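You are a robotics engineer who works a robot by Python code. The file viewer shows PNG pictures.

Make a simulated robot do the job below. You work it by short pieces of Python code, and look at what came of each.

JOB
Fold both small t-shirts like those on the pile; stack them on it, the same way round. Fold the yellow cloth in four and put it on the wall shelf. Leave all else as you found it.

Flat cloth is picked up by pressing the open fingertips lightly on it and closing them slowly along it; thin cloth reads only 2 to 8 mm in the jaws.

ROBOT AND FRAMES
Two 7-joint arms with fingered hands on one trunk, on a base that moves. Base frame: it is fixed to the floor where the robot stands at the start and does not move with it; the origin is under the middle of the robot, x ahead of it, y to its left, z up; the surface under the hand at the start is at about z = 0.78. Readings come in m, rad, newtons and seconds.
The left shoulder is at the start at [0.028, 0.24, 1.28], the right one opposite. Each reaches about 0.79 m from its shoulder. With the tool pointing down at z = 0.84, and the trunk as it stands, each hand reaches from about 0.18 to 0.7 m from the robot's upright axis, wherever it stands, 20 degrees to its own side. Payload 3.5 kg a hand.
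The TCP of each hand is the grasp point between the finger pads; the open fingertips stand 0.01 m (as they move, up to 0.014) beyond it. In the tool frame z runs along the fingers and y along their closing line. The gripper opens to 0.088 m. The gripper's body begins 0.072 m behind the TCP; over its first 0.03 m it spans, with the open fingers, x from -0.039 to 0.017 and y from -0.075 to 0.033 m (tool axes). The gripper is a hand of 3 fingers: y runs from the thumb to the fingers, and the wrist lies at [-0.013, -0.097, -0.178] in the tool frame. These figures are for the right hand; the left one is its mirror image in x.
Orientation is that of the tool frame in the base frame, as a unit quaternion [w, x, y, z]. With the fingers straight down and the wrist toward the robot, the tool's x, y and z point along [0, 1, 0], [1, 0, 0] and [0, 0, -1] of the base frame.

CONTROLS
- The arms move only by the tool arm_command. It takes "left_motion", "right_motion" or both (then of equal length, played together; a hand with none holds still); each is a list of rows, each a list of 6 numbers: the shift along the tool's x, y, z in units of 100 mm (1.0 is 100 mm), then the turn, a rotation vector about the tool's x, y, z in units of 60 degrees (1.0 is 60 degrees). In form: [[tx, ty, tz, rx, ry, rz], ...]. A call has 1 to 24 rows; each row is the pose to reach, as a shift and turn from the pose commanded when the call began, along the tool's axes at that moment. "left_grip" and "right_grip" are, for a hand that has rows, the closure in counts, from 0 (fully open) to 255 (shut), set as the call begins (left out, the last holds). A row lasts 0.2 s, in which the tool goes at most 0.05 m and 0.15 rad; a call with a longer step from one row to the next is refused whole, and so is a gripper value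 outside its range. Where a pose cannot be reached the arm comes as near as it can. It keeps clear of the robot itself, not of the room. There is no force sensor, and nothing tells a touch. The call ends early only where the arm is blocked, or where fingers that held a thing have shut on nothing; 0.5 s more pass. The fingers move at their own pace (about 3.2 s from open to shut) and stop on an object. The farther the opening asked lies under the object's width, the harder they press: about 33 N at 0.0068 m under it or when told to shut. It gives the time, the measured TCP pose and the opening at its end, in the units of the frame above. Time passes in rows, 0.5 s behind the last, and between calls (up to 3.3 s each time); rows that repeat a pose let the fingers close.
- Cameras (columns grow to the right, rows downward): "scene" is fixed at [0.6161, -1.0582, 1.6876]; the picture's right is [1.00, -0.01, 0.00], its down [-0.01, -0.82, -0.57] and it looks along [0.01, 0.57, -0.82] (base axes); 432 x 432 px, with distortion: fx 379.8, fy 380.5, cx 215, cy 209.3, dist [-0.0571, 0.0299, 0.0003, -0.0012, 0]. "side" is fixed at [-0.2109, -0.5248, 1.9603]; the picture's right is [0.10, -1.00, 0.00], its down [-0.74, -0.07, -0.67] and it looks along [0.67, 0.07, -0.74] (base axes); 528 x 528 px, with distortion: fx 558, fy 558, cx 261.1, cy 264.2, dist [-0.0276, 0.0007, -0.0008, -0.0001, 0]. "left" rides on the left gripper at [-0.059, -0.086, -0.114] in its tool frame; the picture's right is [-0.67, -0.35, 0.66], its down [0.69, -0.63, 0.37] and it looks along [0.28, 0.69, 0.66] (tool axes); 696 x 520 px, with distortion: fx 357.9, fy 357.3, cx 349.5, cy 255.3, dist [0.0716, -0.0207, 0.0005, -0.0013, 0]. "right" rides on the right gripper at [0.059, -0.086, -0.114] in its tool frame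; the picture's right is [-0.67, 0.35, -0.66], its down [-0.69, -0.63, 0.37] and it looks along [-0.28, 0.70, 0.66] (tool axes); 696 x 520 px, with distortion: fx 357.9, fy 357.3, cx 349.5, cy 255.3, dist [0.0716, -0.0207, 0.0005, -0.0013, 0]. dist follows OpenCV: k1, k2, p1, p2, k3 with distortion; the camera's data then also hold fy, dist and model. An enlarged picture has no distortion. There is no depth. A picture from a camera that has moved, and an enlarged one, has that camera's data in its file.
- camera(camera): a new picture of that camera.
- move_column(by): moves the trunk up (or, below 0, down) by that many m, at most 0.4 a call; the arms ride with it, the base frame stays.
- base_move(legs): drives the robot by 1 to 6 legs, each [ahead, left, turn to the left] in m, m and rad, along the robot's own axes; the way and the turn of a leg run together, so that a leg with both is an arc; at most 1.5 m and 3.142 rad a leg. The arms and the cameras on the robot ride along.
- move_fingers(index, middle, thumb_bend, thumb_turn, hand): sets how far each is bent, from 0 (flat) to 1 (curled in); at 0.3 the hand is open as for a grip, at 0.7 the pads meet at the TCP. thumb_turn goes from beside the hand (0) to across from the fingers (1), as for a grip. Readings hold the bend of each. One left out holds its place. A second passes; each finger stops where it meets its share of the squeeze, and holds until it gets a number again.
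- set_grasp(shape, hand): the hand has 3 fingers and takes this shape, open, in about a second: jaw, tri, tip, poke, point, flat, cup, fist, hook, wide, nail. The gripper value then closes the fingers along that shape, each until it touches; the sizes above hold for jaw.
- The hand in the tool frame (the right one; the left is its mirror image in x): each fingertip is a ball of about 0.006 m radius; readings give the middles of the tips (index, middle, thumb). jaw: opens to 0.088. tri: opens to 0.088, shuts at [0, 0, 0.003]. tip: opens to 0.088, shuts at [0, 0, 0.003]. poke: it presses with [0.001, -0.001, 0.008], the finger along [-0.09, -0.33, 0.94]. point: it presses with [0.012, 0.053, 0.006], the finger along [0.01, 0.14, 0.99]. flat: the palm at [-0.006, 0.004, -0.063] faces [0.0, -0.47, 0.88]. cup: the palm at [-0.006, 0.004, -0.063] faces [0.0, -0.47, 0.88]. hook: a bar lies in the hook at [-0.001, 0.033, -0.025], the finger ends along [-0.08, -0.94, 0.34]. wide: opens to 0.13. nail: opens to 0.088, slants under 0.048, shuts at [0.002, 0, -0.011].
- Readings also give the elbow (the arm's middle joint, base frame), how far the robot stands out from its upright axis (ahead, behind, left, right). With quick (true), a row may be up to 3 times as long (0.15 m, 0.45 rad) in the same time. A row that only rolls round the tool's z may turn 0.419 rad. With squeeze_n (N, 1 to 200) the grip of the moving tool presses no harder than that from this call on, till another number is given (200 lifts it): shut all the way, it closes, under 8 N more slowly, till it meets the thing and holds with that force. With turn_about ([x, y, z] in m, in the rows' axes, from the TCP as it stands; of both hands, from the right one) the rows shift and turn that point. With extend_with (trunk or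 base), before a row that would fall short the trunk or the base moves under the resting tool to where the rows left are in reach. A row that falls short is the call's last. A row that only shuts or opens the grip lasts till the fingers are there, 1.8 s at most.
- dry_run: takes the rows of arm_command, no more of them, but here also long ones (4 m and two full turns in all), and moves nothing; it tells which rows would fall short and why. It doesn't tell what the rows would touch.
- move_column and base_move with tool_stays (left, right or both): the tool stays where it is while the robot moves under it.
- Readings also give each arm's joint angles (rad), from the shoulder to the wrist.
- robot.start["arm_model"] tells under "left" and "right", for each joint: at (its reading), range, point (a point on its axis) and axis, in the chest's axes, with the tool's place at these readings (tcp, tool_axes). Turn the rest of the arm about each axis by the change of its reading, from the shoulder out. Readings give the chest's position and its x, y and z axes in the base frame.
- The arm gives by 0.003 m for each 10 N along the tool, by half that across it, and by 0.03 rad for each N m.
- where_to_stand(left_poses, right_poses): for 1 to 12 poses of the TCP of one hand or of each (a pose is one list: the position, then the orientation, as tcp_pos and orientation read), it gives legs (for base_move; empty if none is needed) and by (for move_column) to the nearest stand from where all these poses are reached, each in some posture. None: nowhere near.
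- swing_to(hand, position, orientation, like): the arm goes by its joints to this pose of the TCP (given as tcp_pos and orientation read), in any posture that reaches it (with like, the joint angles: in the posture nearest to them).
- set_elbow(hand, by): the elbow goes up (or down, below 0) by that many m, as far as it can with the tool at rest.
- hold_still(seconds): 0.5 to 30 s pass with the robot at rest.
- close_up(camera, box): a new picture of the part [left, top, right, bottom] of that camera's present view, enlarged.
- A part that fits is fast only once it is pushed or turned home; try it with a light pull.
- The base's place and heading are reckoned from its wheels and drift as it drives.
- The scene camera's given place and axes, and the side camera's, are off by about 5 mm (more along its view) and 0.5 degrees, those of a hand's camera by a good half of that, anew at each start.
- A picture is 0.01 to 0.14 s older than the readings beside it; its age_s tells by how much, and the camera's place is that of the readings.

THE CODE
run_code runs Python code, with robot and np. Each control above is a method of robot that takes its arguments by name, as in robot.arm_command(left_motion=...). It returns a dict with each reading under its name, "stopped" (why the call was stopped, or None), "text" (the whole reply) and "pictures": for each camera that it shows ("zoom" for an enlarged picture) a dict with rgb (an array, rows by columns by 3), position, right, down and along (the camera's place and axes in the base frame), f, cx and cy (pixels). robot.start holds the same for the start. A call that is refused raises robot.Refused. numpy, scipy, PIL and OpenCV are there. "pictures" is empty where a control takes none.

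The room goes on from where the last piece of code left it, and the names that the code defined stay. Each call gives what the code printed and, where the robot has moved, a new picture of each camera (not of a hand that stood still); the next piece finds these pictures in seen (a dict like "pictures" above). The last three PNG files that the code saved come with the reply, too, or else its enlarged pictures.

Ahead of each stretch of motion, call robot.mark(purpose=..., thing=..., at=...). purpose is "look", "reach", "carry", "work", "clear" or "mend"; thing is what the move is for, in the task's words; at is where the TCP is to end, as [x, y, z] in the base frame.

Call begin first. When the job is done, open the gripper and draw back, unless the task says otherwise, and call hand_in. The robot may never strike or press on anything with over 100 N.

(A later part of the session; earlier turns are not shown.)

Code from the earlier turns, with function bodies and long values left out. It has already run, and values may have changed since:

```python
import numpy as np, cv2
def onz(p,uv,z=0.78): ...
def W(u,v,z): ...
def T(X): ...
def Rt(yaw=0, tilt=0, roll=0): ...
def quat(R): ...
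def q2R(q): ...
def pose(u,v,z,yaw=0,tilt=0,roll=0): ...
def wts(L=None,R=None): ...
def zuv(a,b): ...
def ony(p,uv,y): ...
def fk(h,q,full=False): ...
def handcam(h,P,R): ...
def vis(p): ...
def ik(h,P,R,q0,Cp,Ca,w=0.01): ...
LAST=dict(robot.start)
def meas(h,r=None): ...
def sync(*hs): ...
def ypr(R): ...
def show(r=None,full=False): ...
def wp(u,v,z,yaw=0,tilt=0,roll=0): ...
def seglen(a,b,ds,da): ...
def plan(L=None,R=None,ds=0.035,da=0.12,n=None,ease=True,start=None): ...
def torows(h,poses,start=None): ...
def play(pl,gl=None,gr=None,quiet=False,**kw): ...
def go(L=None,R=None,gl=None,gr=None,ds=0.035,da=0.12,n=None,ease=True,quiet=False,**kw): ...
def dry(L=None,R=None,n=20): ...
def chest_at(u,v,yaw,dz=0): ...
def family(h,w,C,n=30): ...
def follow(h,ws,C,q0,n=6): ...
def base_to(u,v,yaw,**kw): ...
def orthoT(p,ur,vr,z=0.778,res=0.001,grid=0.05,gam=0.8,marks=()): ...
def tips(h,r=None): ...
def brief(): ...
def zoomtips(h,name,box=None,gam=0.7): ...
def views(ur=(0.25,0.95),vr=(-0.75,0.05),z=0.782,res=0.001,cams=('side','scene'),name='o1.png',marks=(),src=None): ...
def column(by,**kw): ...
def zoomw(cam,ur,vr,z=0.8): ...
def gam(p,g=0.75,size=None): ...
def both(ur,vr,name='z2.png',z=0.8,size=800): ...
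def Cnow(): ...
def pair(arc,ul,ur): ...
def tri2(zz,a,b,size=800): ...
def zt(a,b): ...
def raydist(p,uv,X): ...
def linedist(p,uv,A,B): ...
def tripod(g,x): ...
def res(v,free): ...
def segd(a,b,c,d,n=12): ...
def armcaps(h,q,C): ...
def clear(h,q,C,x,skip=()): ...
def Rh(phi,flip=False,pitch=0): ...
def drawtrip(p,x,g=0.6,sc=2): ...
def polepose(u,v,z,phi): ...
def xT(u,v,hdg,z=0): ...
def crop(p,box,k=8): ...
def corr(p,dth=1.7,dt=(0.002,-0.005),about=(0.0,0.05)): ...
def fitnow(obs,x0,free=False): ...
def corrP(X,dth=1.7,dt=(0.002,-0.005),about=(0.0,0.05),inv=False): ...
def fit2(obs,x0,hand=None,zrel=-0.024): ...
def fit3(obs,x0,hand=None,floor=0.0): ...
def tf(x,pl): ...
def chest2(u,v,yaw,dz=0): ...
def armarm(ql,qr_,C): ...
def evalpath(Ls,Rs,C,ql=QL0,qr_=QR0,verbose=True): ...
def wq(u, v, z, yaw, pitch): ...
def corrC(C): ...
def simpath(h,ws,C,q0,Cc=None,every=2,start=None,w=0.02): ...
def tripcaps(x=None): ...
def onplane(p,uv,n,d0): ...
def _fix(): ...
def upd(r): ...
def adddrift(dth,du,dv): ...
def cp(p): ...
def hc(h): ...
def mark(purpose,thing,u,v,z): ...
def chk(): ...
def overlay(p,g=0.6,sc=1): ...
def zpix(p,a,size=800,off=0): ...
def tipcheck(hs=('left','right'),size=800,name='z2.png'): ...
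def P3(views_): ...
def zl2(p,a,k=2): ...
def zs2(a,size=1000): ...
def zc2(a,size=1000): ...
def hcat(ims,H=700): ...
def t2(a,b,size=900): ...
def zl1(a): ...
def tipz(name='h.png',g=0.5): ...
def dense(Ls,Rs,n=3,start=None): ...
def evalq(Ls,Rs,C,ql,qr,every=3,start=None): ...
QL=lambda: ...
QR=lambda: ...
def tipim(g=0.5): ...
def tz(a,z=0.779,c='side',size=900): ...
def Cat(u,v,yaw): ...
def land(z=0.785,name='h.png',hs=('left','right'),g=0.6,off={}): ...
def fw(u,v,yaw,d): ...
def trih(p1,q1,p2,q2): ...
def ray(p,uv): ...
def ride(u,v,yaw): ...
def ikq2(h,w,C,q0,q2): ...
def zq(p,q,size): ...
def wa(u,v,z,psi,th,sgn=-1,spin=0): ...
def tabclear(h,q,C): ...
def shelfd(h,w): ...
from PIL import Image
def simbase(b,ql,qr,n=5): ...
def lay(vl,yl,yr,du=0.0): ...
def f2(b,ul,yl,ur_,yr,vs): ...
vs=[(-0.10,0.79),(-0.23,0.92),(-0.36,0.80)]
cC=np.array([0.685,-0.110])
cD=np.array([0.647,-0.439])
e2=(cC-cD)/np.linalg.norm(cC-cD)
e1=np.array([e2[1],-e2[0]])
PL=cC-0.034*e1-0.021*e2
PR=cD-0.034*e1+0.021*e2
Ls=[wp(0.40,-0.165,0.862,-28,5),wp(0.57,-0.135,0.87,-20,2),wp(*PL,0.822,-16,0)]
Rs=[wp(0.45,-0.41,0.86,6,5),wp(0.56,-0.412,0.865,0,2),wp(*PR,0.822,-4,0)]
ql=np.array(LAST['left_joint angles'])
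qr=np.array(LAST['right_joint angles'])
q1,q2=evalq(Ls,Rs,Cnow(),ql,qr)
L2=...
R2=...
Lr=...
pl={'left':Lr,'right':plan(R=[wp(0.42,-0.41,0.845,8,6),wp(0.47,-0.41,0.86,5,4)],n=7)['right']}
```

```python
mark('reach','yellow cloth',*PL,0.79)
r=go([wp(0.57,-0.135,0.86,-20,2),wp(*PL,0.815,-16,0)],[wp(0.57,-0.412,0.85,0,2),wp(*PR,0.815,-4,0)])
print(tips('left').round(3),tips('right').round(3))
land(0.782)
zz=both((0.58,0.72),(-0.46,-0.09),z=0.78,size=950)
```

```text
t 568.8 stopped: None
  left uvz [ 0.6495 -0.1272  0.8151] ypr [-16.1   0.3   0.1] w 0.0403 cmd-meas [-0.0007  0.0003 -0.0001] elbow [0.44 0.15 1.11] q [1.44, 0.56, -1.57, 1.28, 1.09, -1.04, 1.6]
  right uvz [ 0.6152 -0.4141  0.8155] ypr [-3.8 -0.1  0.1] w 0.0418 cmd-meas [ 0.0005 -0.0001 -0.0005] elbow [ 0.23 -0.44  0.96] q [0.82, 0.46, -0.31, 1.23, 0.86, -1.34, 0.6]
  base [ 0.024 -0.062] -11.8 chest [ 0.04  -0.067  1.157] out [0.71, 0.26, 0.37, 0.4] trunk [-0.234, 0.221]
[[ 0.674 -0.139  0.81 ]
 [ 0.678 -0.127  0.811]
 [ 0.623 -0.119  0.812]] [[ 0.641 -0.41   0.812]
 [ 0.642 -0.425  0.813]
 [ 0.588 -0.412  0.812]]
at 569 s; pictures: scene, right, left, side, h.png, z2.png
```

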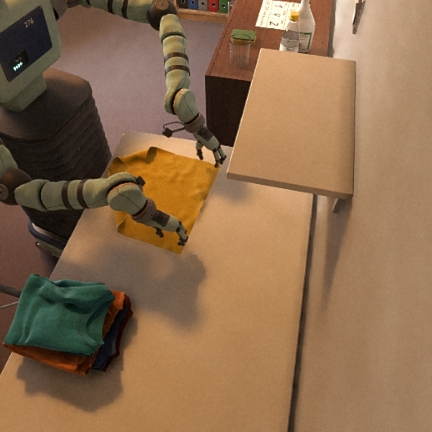

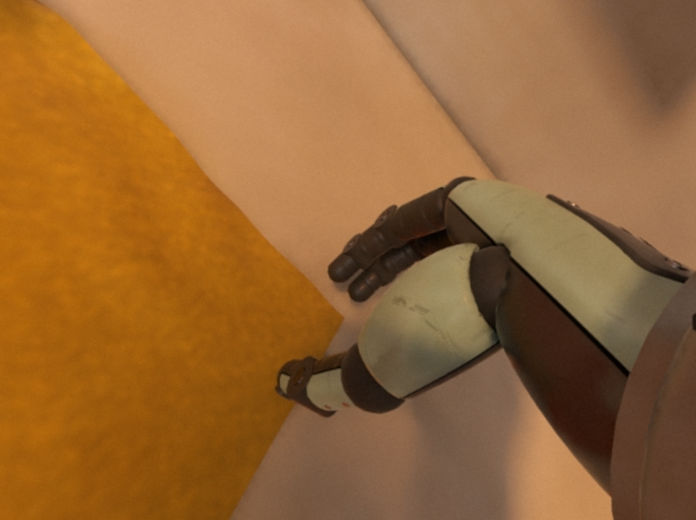

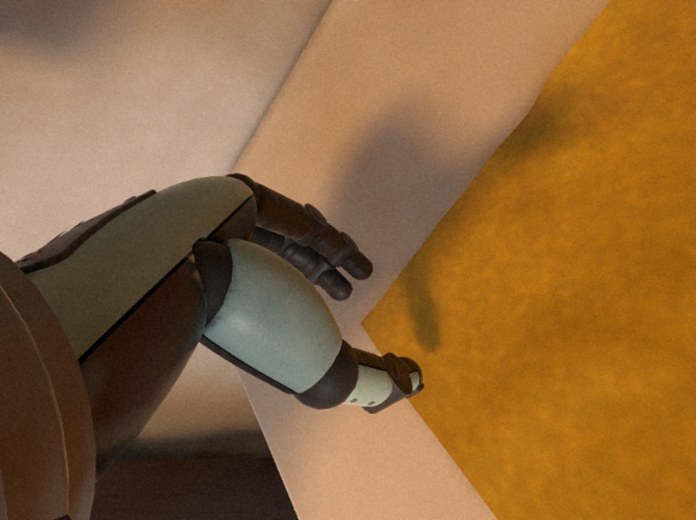

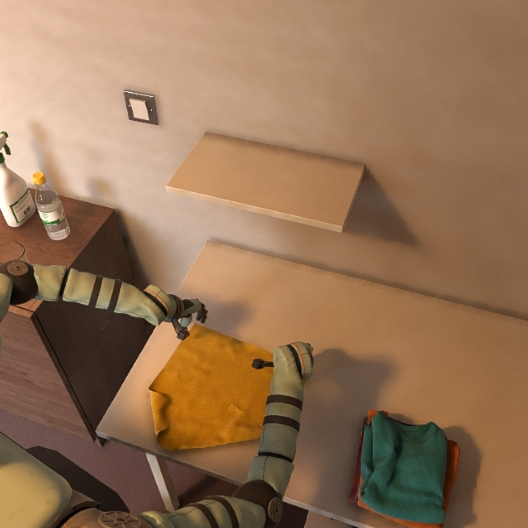

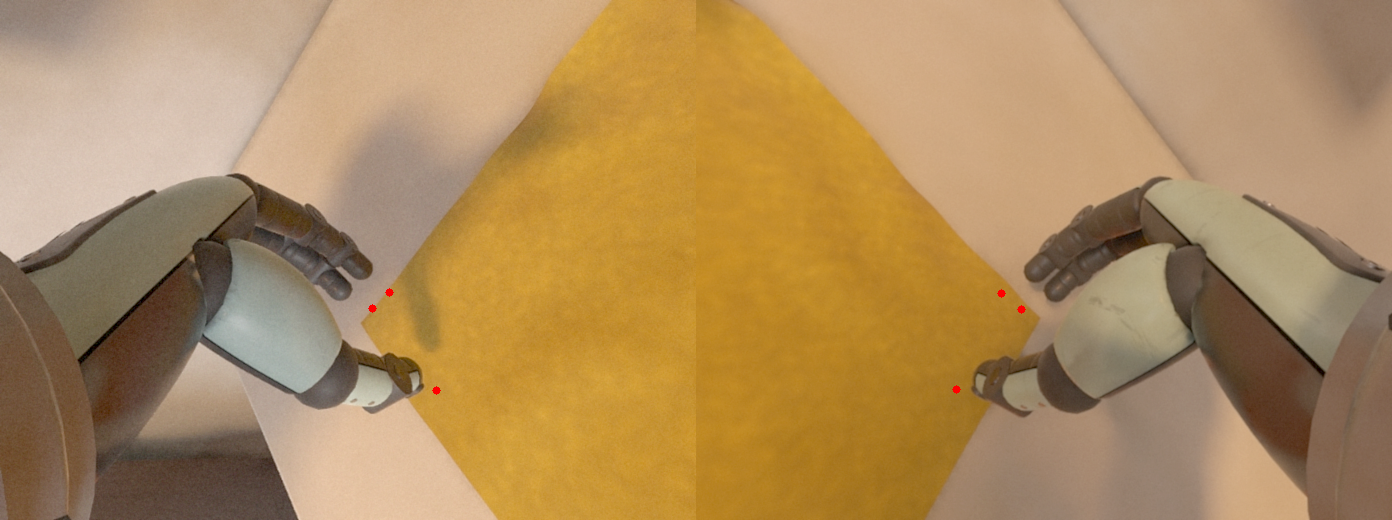

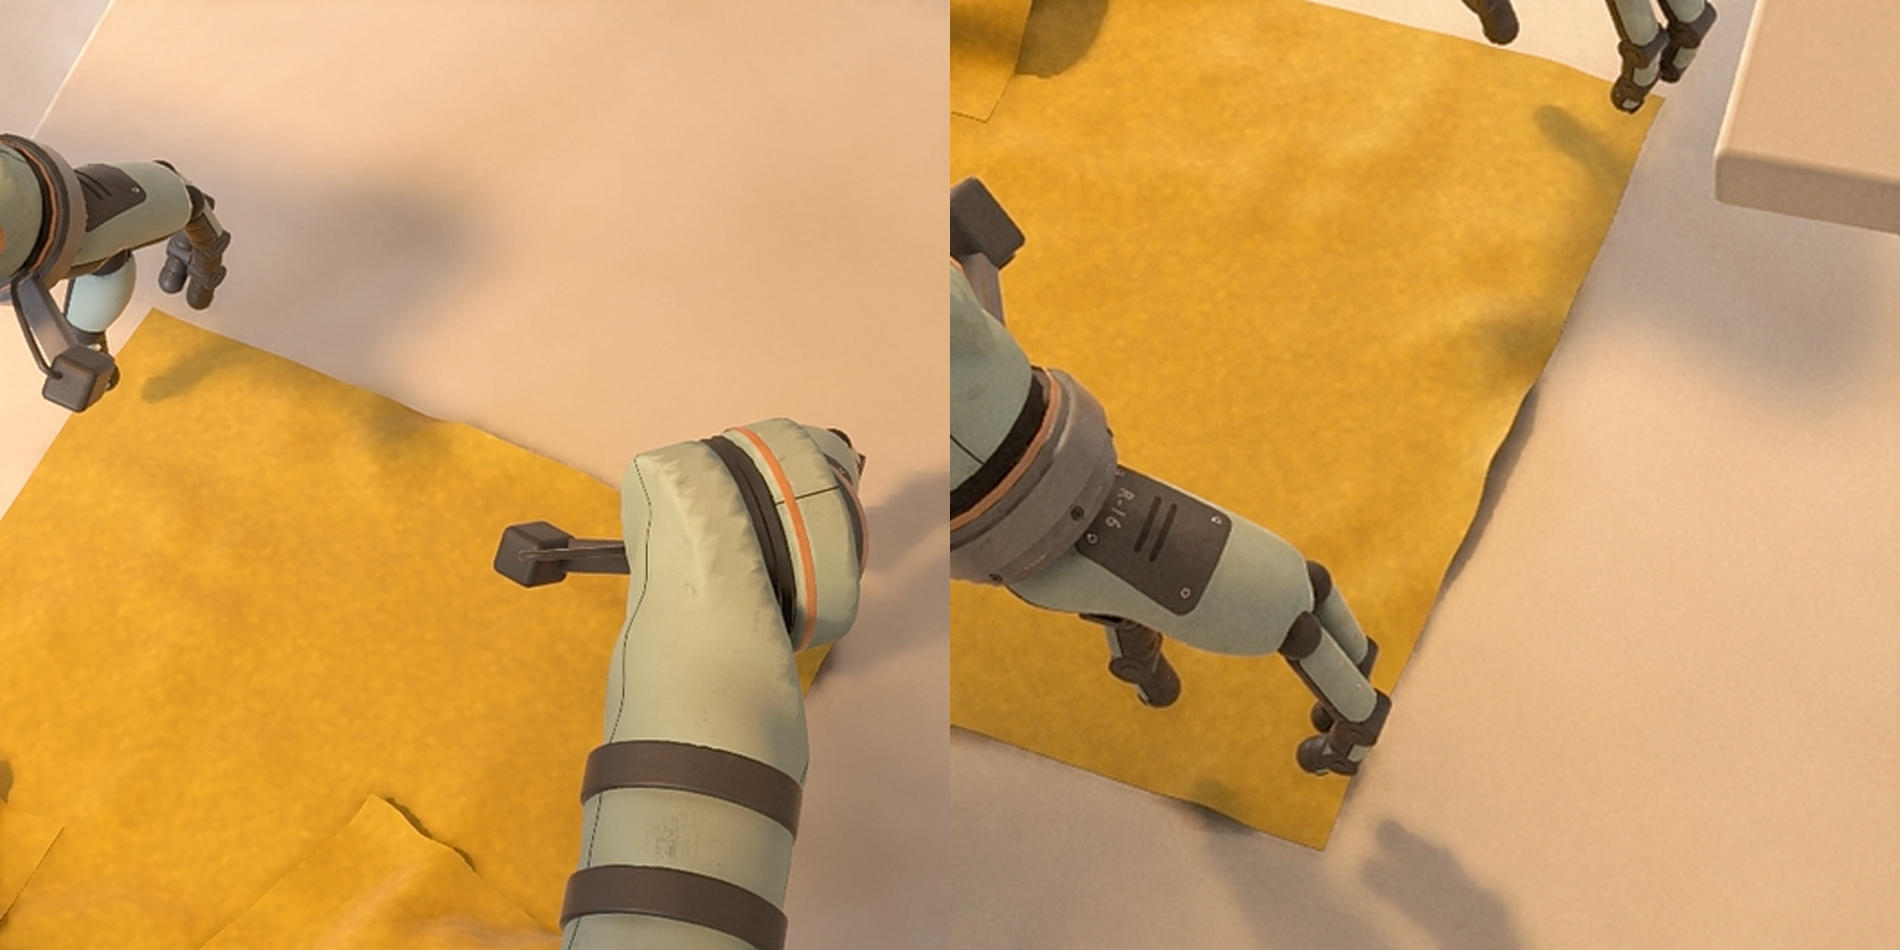

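```python
for h,px in (('left',(362,322)),('right',(344,317))):
    print(h,T(onz(hc(h),np.array(px),0.782)).round(4))
PL2=PL-0.008*e1-0.002*e2; PR2=PR-0.006*e1+0.001*e2
r=go([wp(*PL2,0.798,-16,1),wp(*PL2,0.7890,-16,1)],[wp(*PR2,0.798,-4,0),wp(*PR2,0.7888,-4,0)],n=4)
print(tips('left').round(4),tips('right').round(4))
land(0.782,name='h0.png')
PL3=np.array(fw(*PL2,-16,-0.007)); PR3=np.array(fw(*PR2,-4,-0.007))
r=go([wp(*PL3,0.7892,-16,1)],[wp(*PR3,0.7890,-4,0)],gl=255,gr=255,n=9,ease=False)
print(tips('left').round(4),tips('right').round(4), LAST['left_fingertips'],LAST['right_fingertips'])
Image.fromarray(np.hstack([zoomtips('left',None),zoomtips('right',None)])).save('t.png')
```

```text
left [ 0.6784 -0.1172  0.782 ]
right [ 0.6458 -0.4376  0.782 ]
t 570.1 stopped: None
  left uvz [ 0.6408 -0.1286  0.7906] ypr [-16.1   0.9  -0.3] w 0.0403 cmd-meas [-0.0001  0.0005 -0.0016] elbow [0.44 0.15 1.09] q [1.39, 0.54, -1.57, 1.26, 1.01, -1.02, 1.64]
  right uvz [ 0.6095 -0.4124  0.7905] ypr [-3.8  0.2  0. ] w 0.0418 cmd-meas [ 0.0003 -0.0002 -0.0017] elbow [ 0.22 -0.44  0.96] q [0.79, 0.45, -0.33, 1.2, 0.82, -1.26, 0.58]
  base [ 0.024 -0.062] -11.8 chest [ 0.038 -0.066  1.158] out [0.7, 0.26, 0.37, 0.4] trunk [-0.234, 0.221]
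[[ 0.6656 -0.1408  0.7861]
 [ 0.6695 -0.128   0.7871]
 [ 0.614  -0.1208  0.787 ]] [[ 0.6371 -0.4093  0.7873]
 [ 0.636  -0.4229  0.7877]
 [ 0.5826 -0.4106  0.7873]]
t 574.3 stopped: None
  left uvz [ 0.634  -0.1268  0.7906] ypr [-16.1   0.9  -0.3] w 0.0 cmd-meas [-0.0001  0.0007 -0.0014] elbow [0.44 0.15 1.09] q [1.38, 0.55, -1.57, 1.3, 1.0, -1.04, 1.67]
  right uvz [ 0.6029 -0.4109  0.7914] ypr [-3.8  0.1  0.1] w 0.0 cmd-meas [-0.0001 -0.0011 -0.0024] elbow [ 0.22 -0.44  0.95] q [0.76, 0.45, -0.32, 1.25, 0.82, -1.28, 0.6]
  base [ 0.024 -0.062] -11.8 chest [ 0.039 -0.066  1.157] out [0.67, 0.26, 0.37, 0.41] trunk [-0.234, 0.221]
[[ 0.6331 -0.131   0.7879]
 [ 0.6357 -0.117   0.7874]
 [ 0.6248 -0.1245  0.7877]] [[ 0.6034 -0.4081  0.7877]
 [ 0.6056 -0.4188  0.7878]
 [ 0.5939 -0.4127  0.7873]] [[-0.0043, 0.0003, 0.0027], [0.0099, -0.0012, 0.0031], [-0.0003, -0.0095, 0.0028]] [[0.0029, 0.0003, 0.0037], [-0.0077, 0.0032, 0.0036], [-0.0024, -0.0089, 0.0041]]
at 574 s; pictures: scene, right, left, side, h0.png, t.png
```

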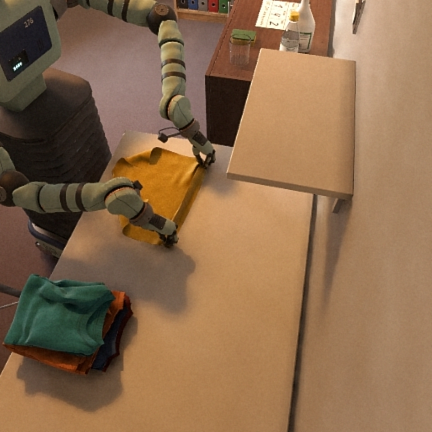

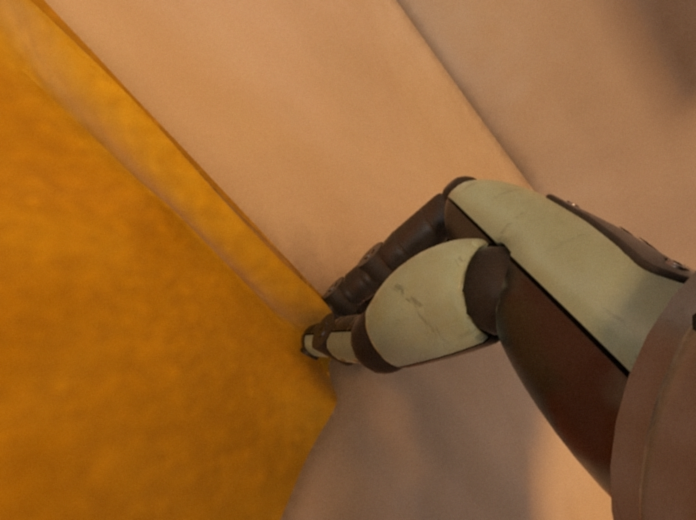

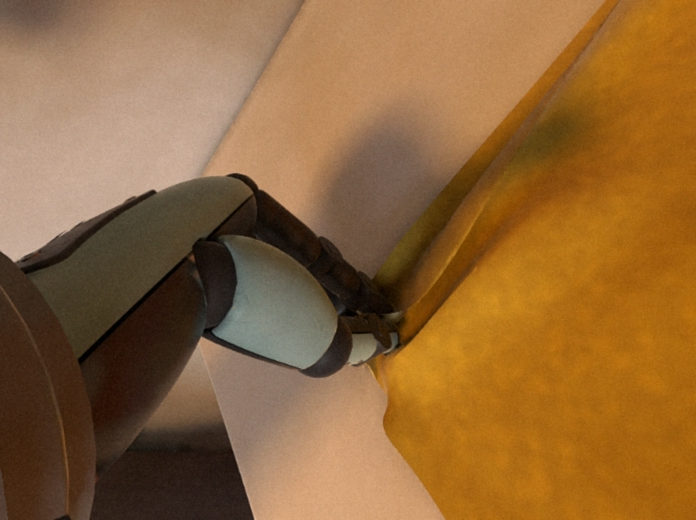

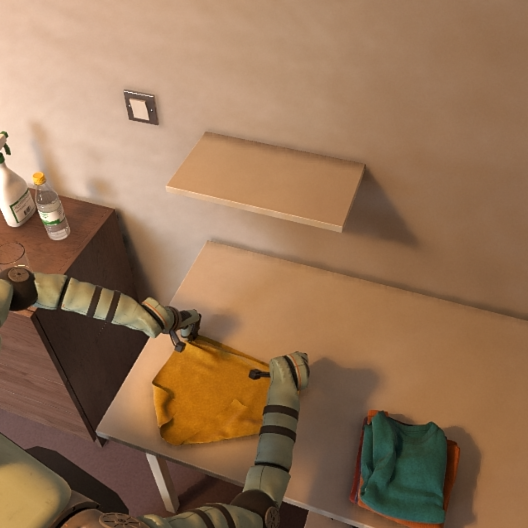

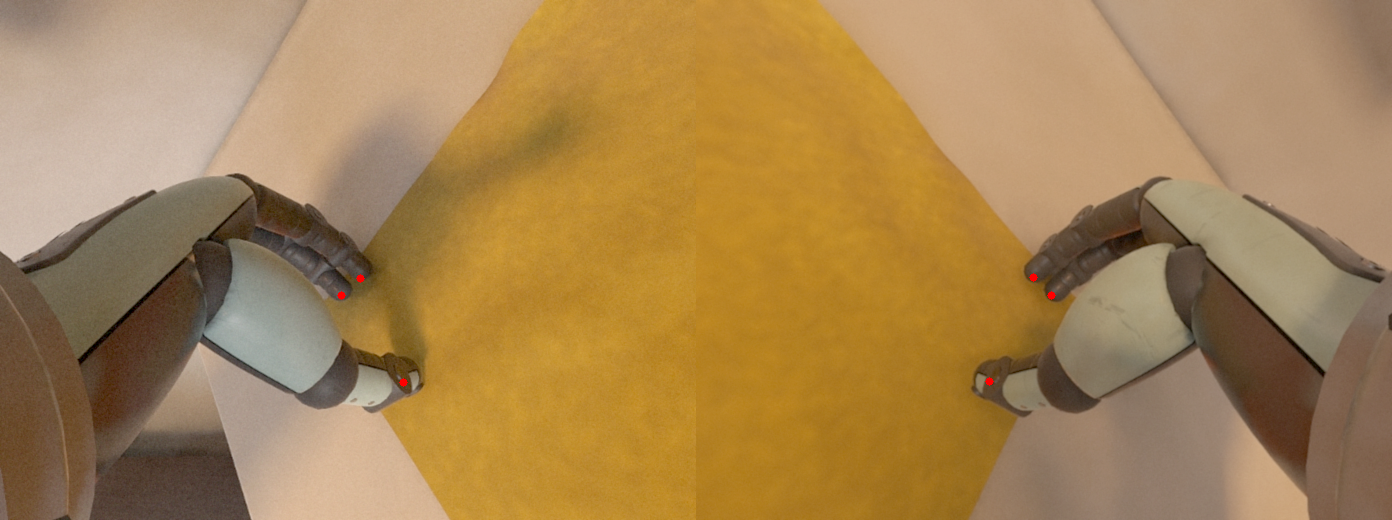

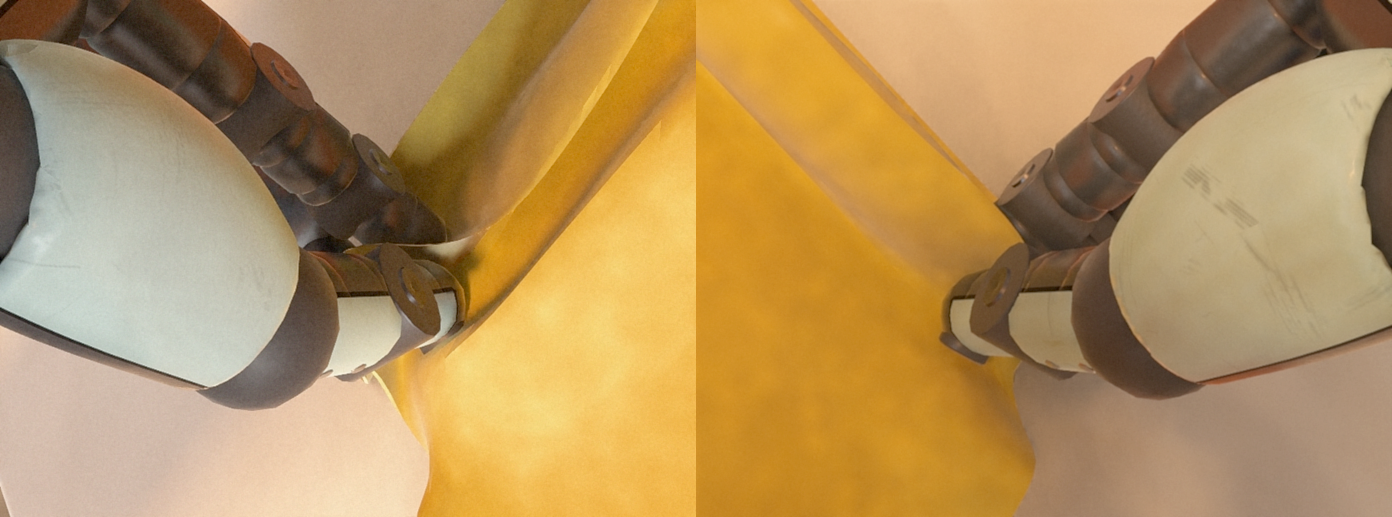

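```python
mark('work','yellow cloth',0.59,-0.11,0.80)
def pair(m,z,yl,yr,t,sep=0.282,hd=-6.3,dz=0):
    e=np.array([-np.sin(np.radians(hd)),np.cos(np.radians(hd))]); m=np.array(m)
    return wp(*(m+e*sep/2),z+dz,yl,t),wp(*(m-e*sep/2),z,yr,t)
m0=(PL3+PR3)/2; print(m0)
ws=[pair(m0,0.80,-16,-4,1,0.284),pair(m0+[0.002,0.001],0.87,-16,-3,8)]
r=go([a for a,b in ws],[b for a,b in ws],ds=0.025)
print(LAST['left_fingertips'],LAST['right_fingertips'])
Image.fromarray(np.hstack([zoomtips('left',None),zoomtips('right',None)])).save('t.png')
```

```text
[ 0.61835752 -0.26908353]
t 575.8 stopped: None
  left uvz [ 0.6358 -0.1286  0.8701] ypr [-16.1   7.9  -0. ] w 0.0 cmd-meas [ 0.      0.0007 -0.0001] elbow [0.44 0.18 1.13] q [1.48, 0.68, -1.54, 1.54, 0.96, -1.19, 1.82]
  right uvz [ 0.6046 -0.4081  0.8707] ypr [-2.8  7.8 -0.1] w 0.0 cmd-meas [ 0.0003 -0.0001 -0.0007] elbow [ 0.21 -0.46  0.96] q [0.74, 0.51, -0.27, 1.5, 0.85, -1.39, 0.68]
  base [ 0.024 -0.062] -11.8 chest [ 0.039 -0.066  1.158] out [0.67, 0.26, 0.39, 0.42] trunk [-0.234, 0.221]
[[-0.0043, 0.0003, 0.0027], [0.0099, -0.0012, 0.0031], [-0.0003, -0.0095, 0.0028]] [[0.002, 0.0009, 0.0034], [-0.0077, 0.0032, 0.0036], [-0.0024, -0.0089, 0.0041]]
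at 576 s; pictures: scene, right, left, side, t.png
```

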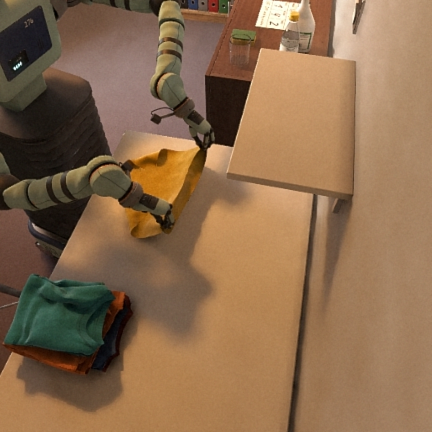

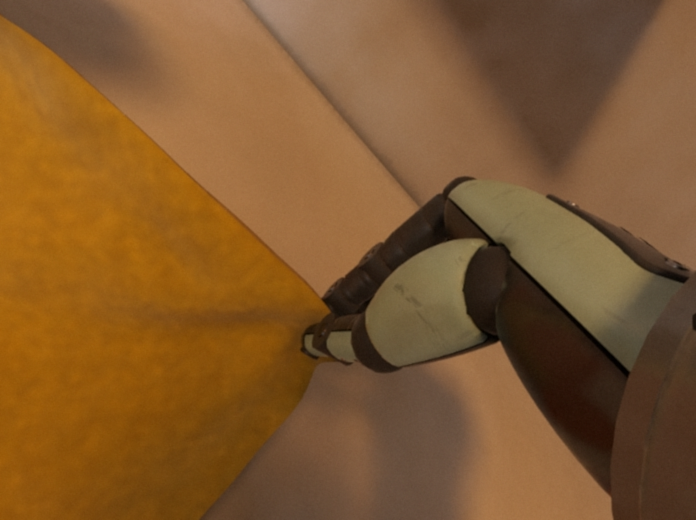

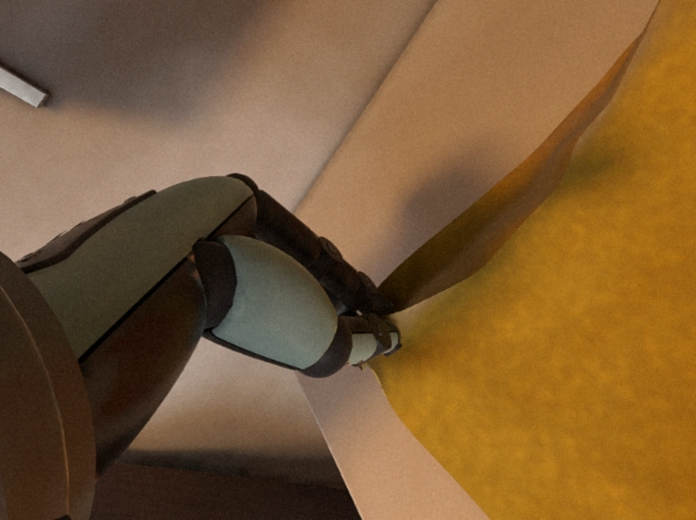

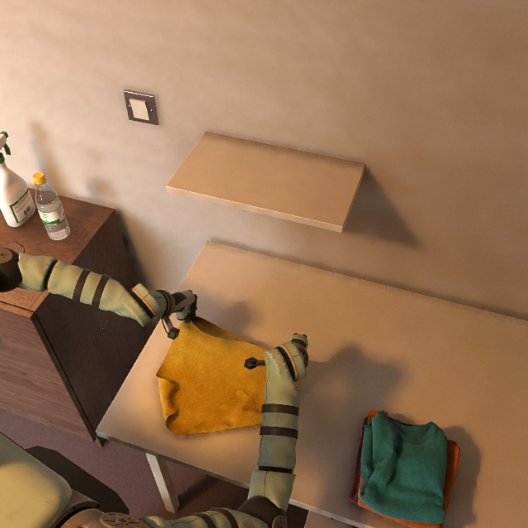

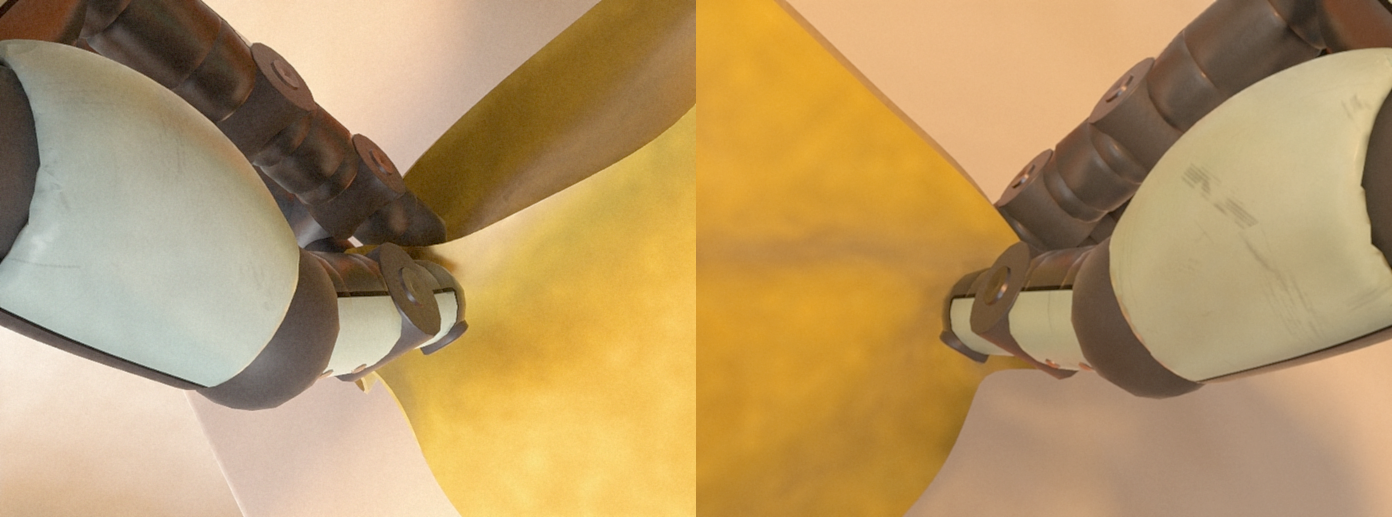

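```python
ws=[pair((0.627,-0.255),1.0,-17,-2,20),pair((0.632,-0.24),1.115,-18,-1,30)]
r=go([a for a,b in ws],[b for a,b in ws],ds=0.035); chk()
print(LAST['left_fingertips'],LAST['right_fingertips'])
r=robot.hold_still(seconds=0.5)
zz=both((0.50,0.76),(-0.46,-0.03),z=0.94,size=950)
```

```text
t 578.3 stopped: None
  left uvz [ 0.6473 -0.0991  1.1154] ypr [-18.   29.8   0. ] w 0.0 cmd-meas [ 0.0001 -0.0008 -0.0004] elbow [0.42 0.25 1.24] q [1.74, 1.01, -1.37, 1.9, 1.0, -1.36, 1.85]
  right uvz [ 0.6167 -0.3794  1.1157] ypr [-1.1 30.1  0.1] w 0.0 cmd-meas [-0.0002 -0.0007 -0.0007] elbow [ 0.26 -0.47  1.02] q [0.98, 0.57, -0.13, 1.8, 0.92, -1.61, 0.84]
  base [ 0.024 -0.062] -11.8 chest [ 0.039 -0.066  1.158] out [0.66, 0.26, 0.45, 0.42] trunk [-0.234, 0.221]
trip R (np.float64(0.174), 'upper5') L (np.float64(0.636), 'upper5') tab 0.226 0.135 aa (np.float64(0.15478090052250834), 'cam/cam')
[[-0.0043, 0.0003, 0.0027], [0.0099, -0.0012, 0.0031], [-0.0003, -0.0095, 0.0028]] [[0.002, 0.0009, 0.0034], [-0.0102, 0.0005, 0.0029], [-0.0024, -0.0089, 0.0041]]
at 580 s; pictures: scene, right, left, side, z2.png
```

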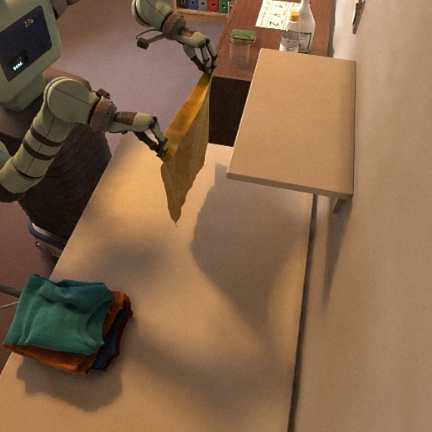

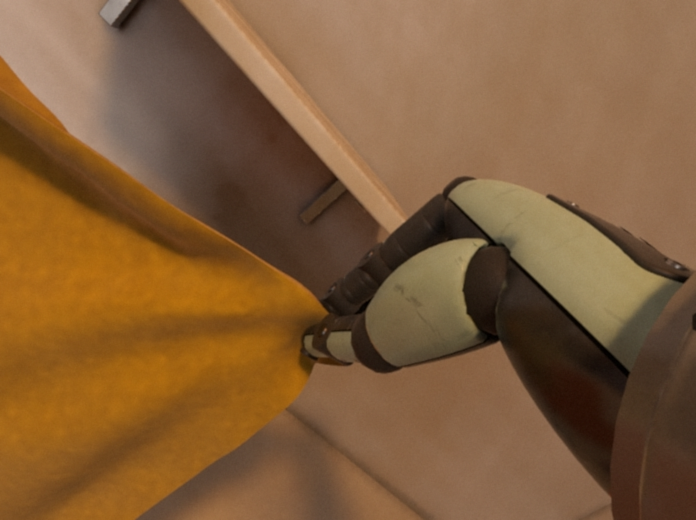

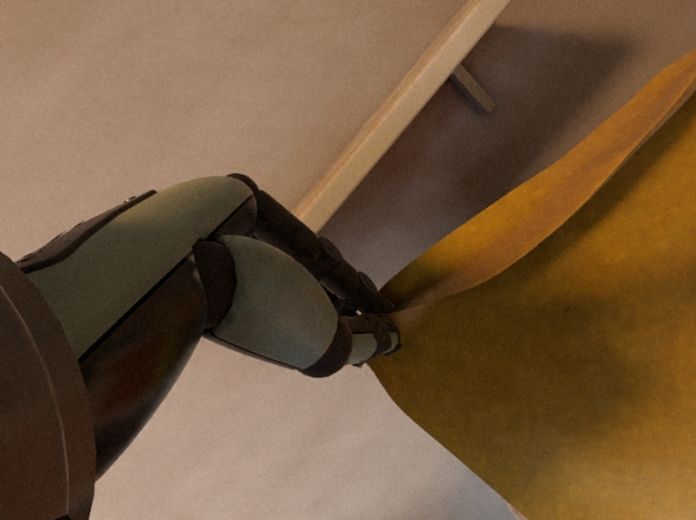

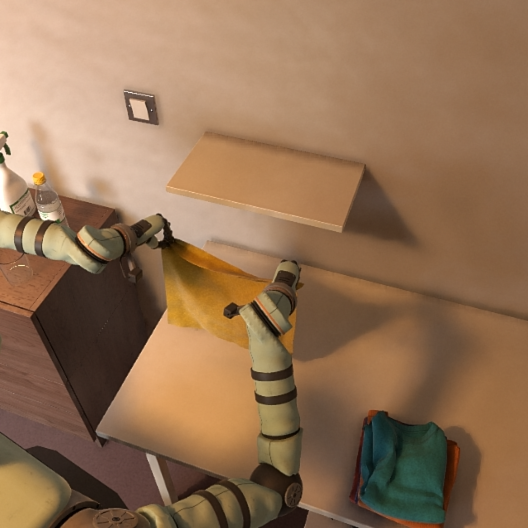

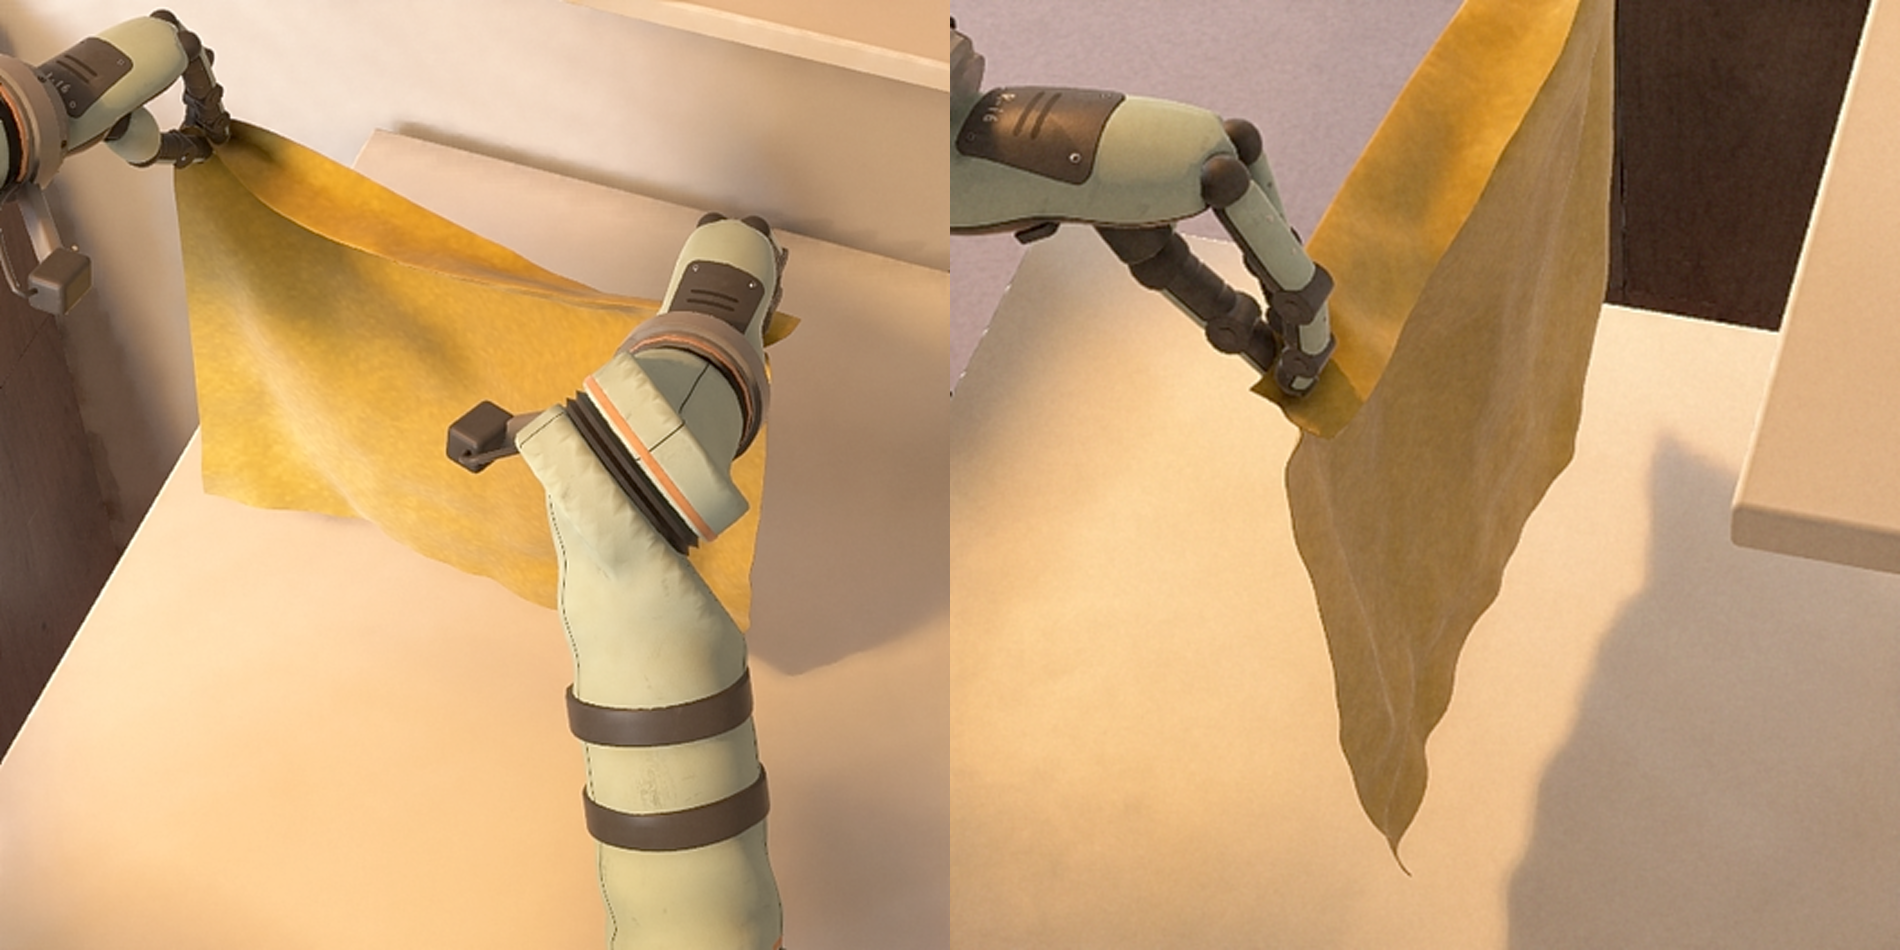

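```python
print('hem L',t2((204,492),(1575,455),950),'hem R',t2((750,632),(1410,877),950),'corner R',t2((799,318),(1330,438),950))
hd=np.radians(-6.3); f1=np.array([np.cos(hd),np.sin(hd)]); mt=np.array([0.632,-0.24])
ws=[pair(mt-0.028*f1,1.103,-19,-1,28,0.285),pair(mt-0.085*f1,1.052,-21,0,23,0.286),pair(mt-0.14*f1,0.99,-24,1,17,0.286),pair(mt-0.185*f1,0.925,-26,2,12,0.286)]
Ls=[a for a,b in ws];Rs=[b for a,b in ws]
evalq(Ls,Rs,Cnow(),np.array(LAST['left_joint angles']),np.array(LAST['right_joint angles']))
print(dry(Ls,Rs))
```

```text
hem L ([0.639, -0.074, 0.777], 0.0314) hem R ([0.634, -0.39, 0.839], 0.0005) corner R ([0.634, -0.402, 1.108], 0.0009)
 L [ 0.59 -0.09  1.08] e0.000 [ 1.7  1.  -1.4  2.1  1.  -1.5  2. ] el [0.42 0.26 1.23] tab 0.27 | R [ 0.56 -0.38  1.08] e0.000 [ 0.8  0.6 -0.1  2.   1.  -1.8  0.9] el [ 0.22 -0.48  0.99] trip 0.17 tab 0.13 | aa 0.162 cam/cam
 L [ 0.55 -0.09  1.03] e0.000 [ 1.7  1.  -1.4  2.2  1.  -1.5  2.1] el [0.43 0.26 1.22] tab 0.30 | R [ 0.51 -0.37  1.03] e0.000 [ 0.7  0.6 -0.1  2.2  1.1 -1.8  1. ] el [ 0.18 -0.49  0.96] trip 0.17 tab 0.14 | aa 0.167 cam/cam
 L [ 0.5  -0.08  0.98] e0.000 [ 1.6  1.  -1.5  2.3  1.  -1.6  2.1] el [0.43 0.26 1.19] tab 0.26 | R [ 0.47 -0.37  0.98] e0.000 [ 0.5  0.6 -0.1  2.3  1.1 -1.8  1. ] el [ 0.14 -0.49  0.94] trip 0.15 tab 0.16 | aa 0.172 cam/cam
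 L [ 0.46 -0.08  0.92] e0.000 [ 1.5  0.9 -1.6  2.4  0.9 -1.6  2.2] el [0.43 0.26 1.16] tab 0.21 | R [ 0.43 -0.36  0.92] e0.000 [ 0.3  0.6 -0.2  2.3  1.  -1.8  1. ] el [ 0.09 -0.49  0.92] trip 0.12 tab 0.18 | aa 0.174 cam/cam
every row is in reach
left fingertips at the last pose, as now bent (base frame): [[0.43, -0.188, 0.922], [0.439, -0.176, 0.922], [0.425, -0.178, 0.92]]
right fingertips at the last pose, as now bent (base frame): [[0.333, -0.449, 0.922], [0.33, -0.461, 0.922], [0.323, -0.451, 0.919]]
at 581 s; pictures: scene, side
```

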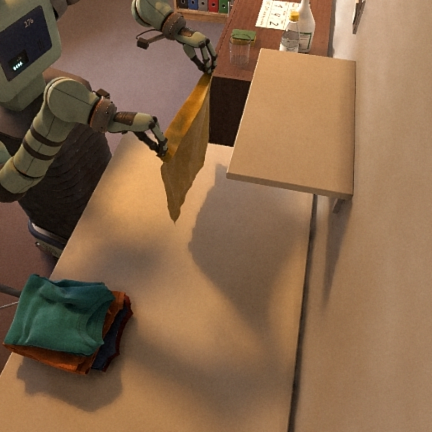

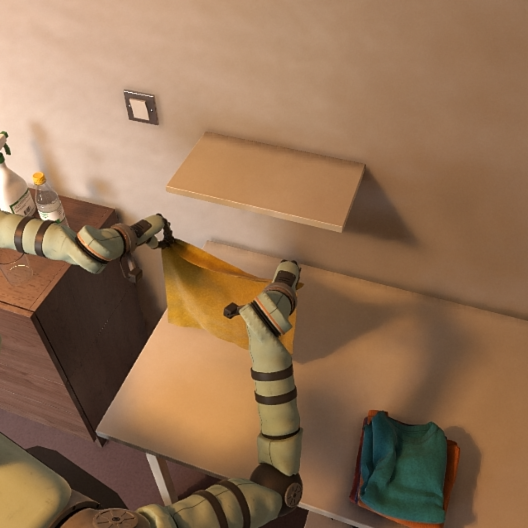

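```python
ws=[pair(mt-0.02*f1,1.10,-19,-1,28,0.284),pair(mt-0.055*f1,1.056,-20,0,24,0.286),pair(mt-0.125*f1,0.983,-23,1,17,0.286),pair(mt-0.192*f1,0.915,-25,2,11,0.286)]
Ls=[a for a,b in ws];Rs=[b for a,b in ws]
tx=dry(Ls,Rs); print(tx[:200])
if tx.startswith('every'):
    r=go(Ls,Rs,ds=0.04); chk()
    print(LAST['left_fingertips'],LAST['right_fingertips'])
    src=views((0.28,0.85),(-0.55,0.0),0.777,0.00065)
```

```text
every row is in reach
left fingertips at the last pose, as now bent (base frame): [[0.424, -0.185, 0.912], [0.432, -0.174, 0.912], [0.419, -0.176, 0.91]]
right fingertips at the last pose, as now bent
t 582.6 stopped: None
  left uvz [ 0.4568 -0.077   0.914 ] ypr [-25.   10.8   0.2] w 0.0 cmd-meas [0.0001 0.0002 0.001 ] elbow [0.43 0.25 1.15] q [1.47, 0.93, -1.58, 2.37, 0.93, -1.67, 2.26]
  right uvz [ 0.4251 -0.3599  0.9152] ypr [ 2.1 11.  -0.2] w 0.0 cmd-meas [ 0.0003 -0.0011 -0.0002] elbow [ 0.08 -0.49  0.92] q [0.32, 0.63, -0.18, 2.34, 1.0, -1.77, 0.98]
  base [ 0.024 -0.062] -11.8 chest [ 0.038 -0.066  1.157] out [0.48, 0.26, 0.46, 0.48] trunk [-0.234, 0.221]
trip R (np.float64(0.112), 'upper0') L (np.float64(0.586), 'cam5') tab 0.205 0.184 aa (np.float64(0.16939595709988678), 'cam/cam')
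[[-0.0043, 0.0003, 0.0027], [0.0099, -0.0012, 0.0031], [-0.0003, -0.0095, 0.0028]] [[0.002, 0.0009, 0.0034], [-0.0102, 0.0005, 0.0029], [-0.0024, -0.0089, 0.0041]]
at 583 s; pictures: scene, right, left, side, o1.png
```

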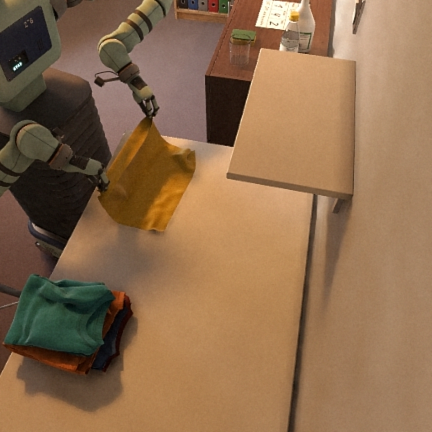

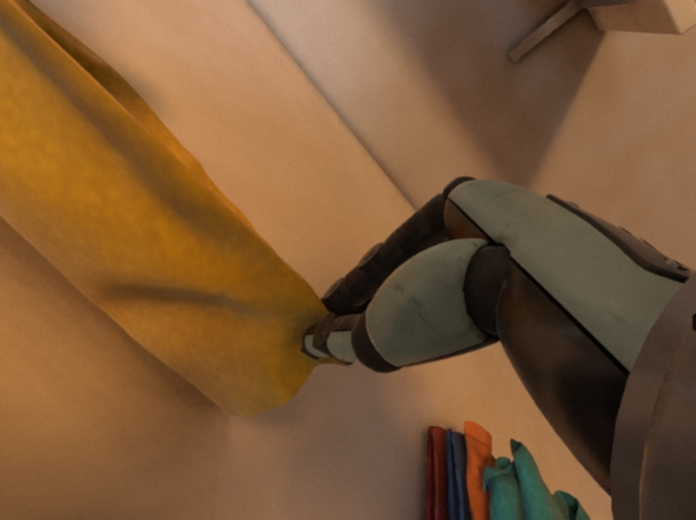

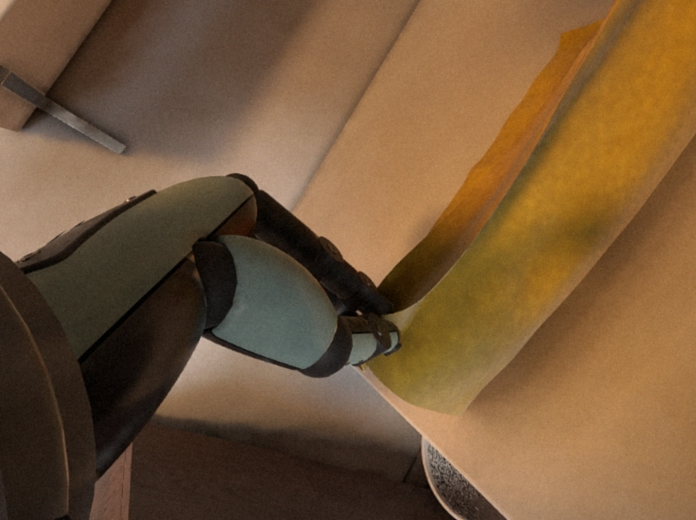

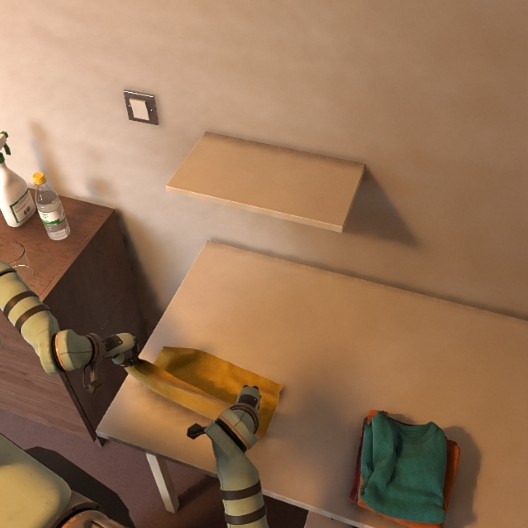

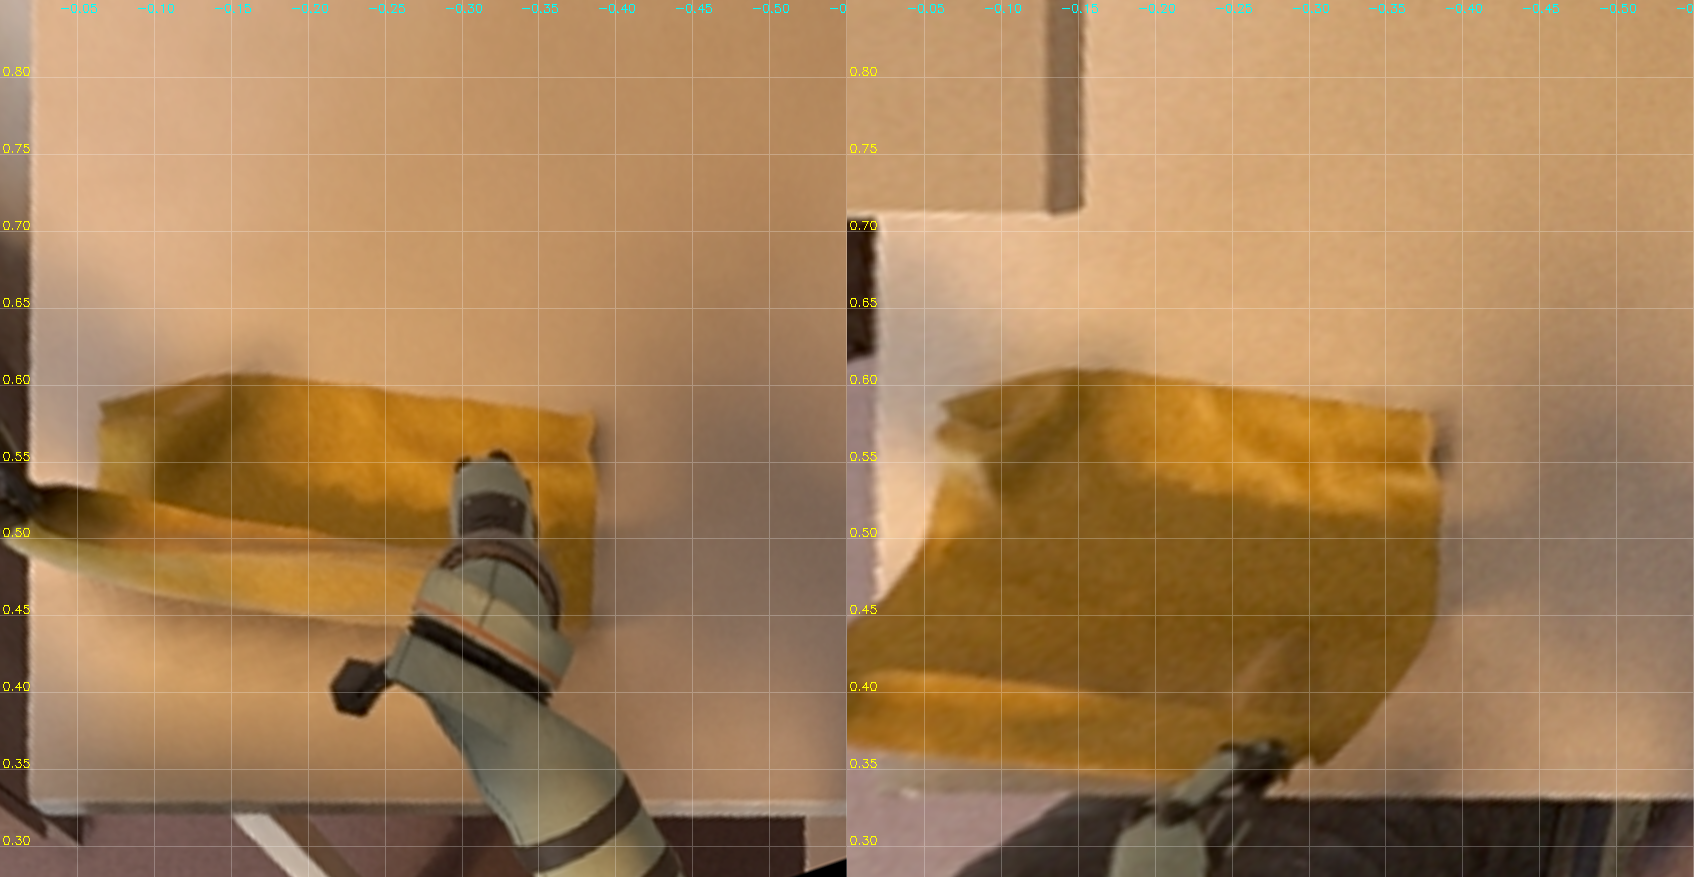

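```python
zz=both((0.50,0.63),(-0.19,-0.04),z=0.78,size=900,name='z3.png'); zL=zz
zz=both((0.50,0.61),(-0.41,-0.29),z=0.78,size=900); zR=zz
```

```text
at 583 s; pictures: z3.png, z2.png
```

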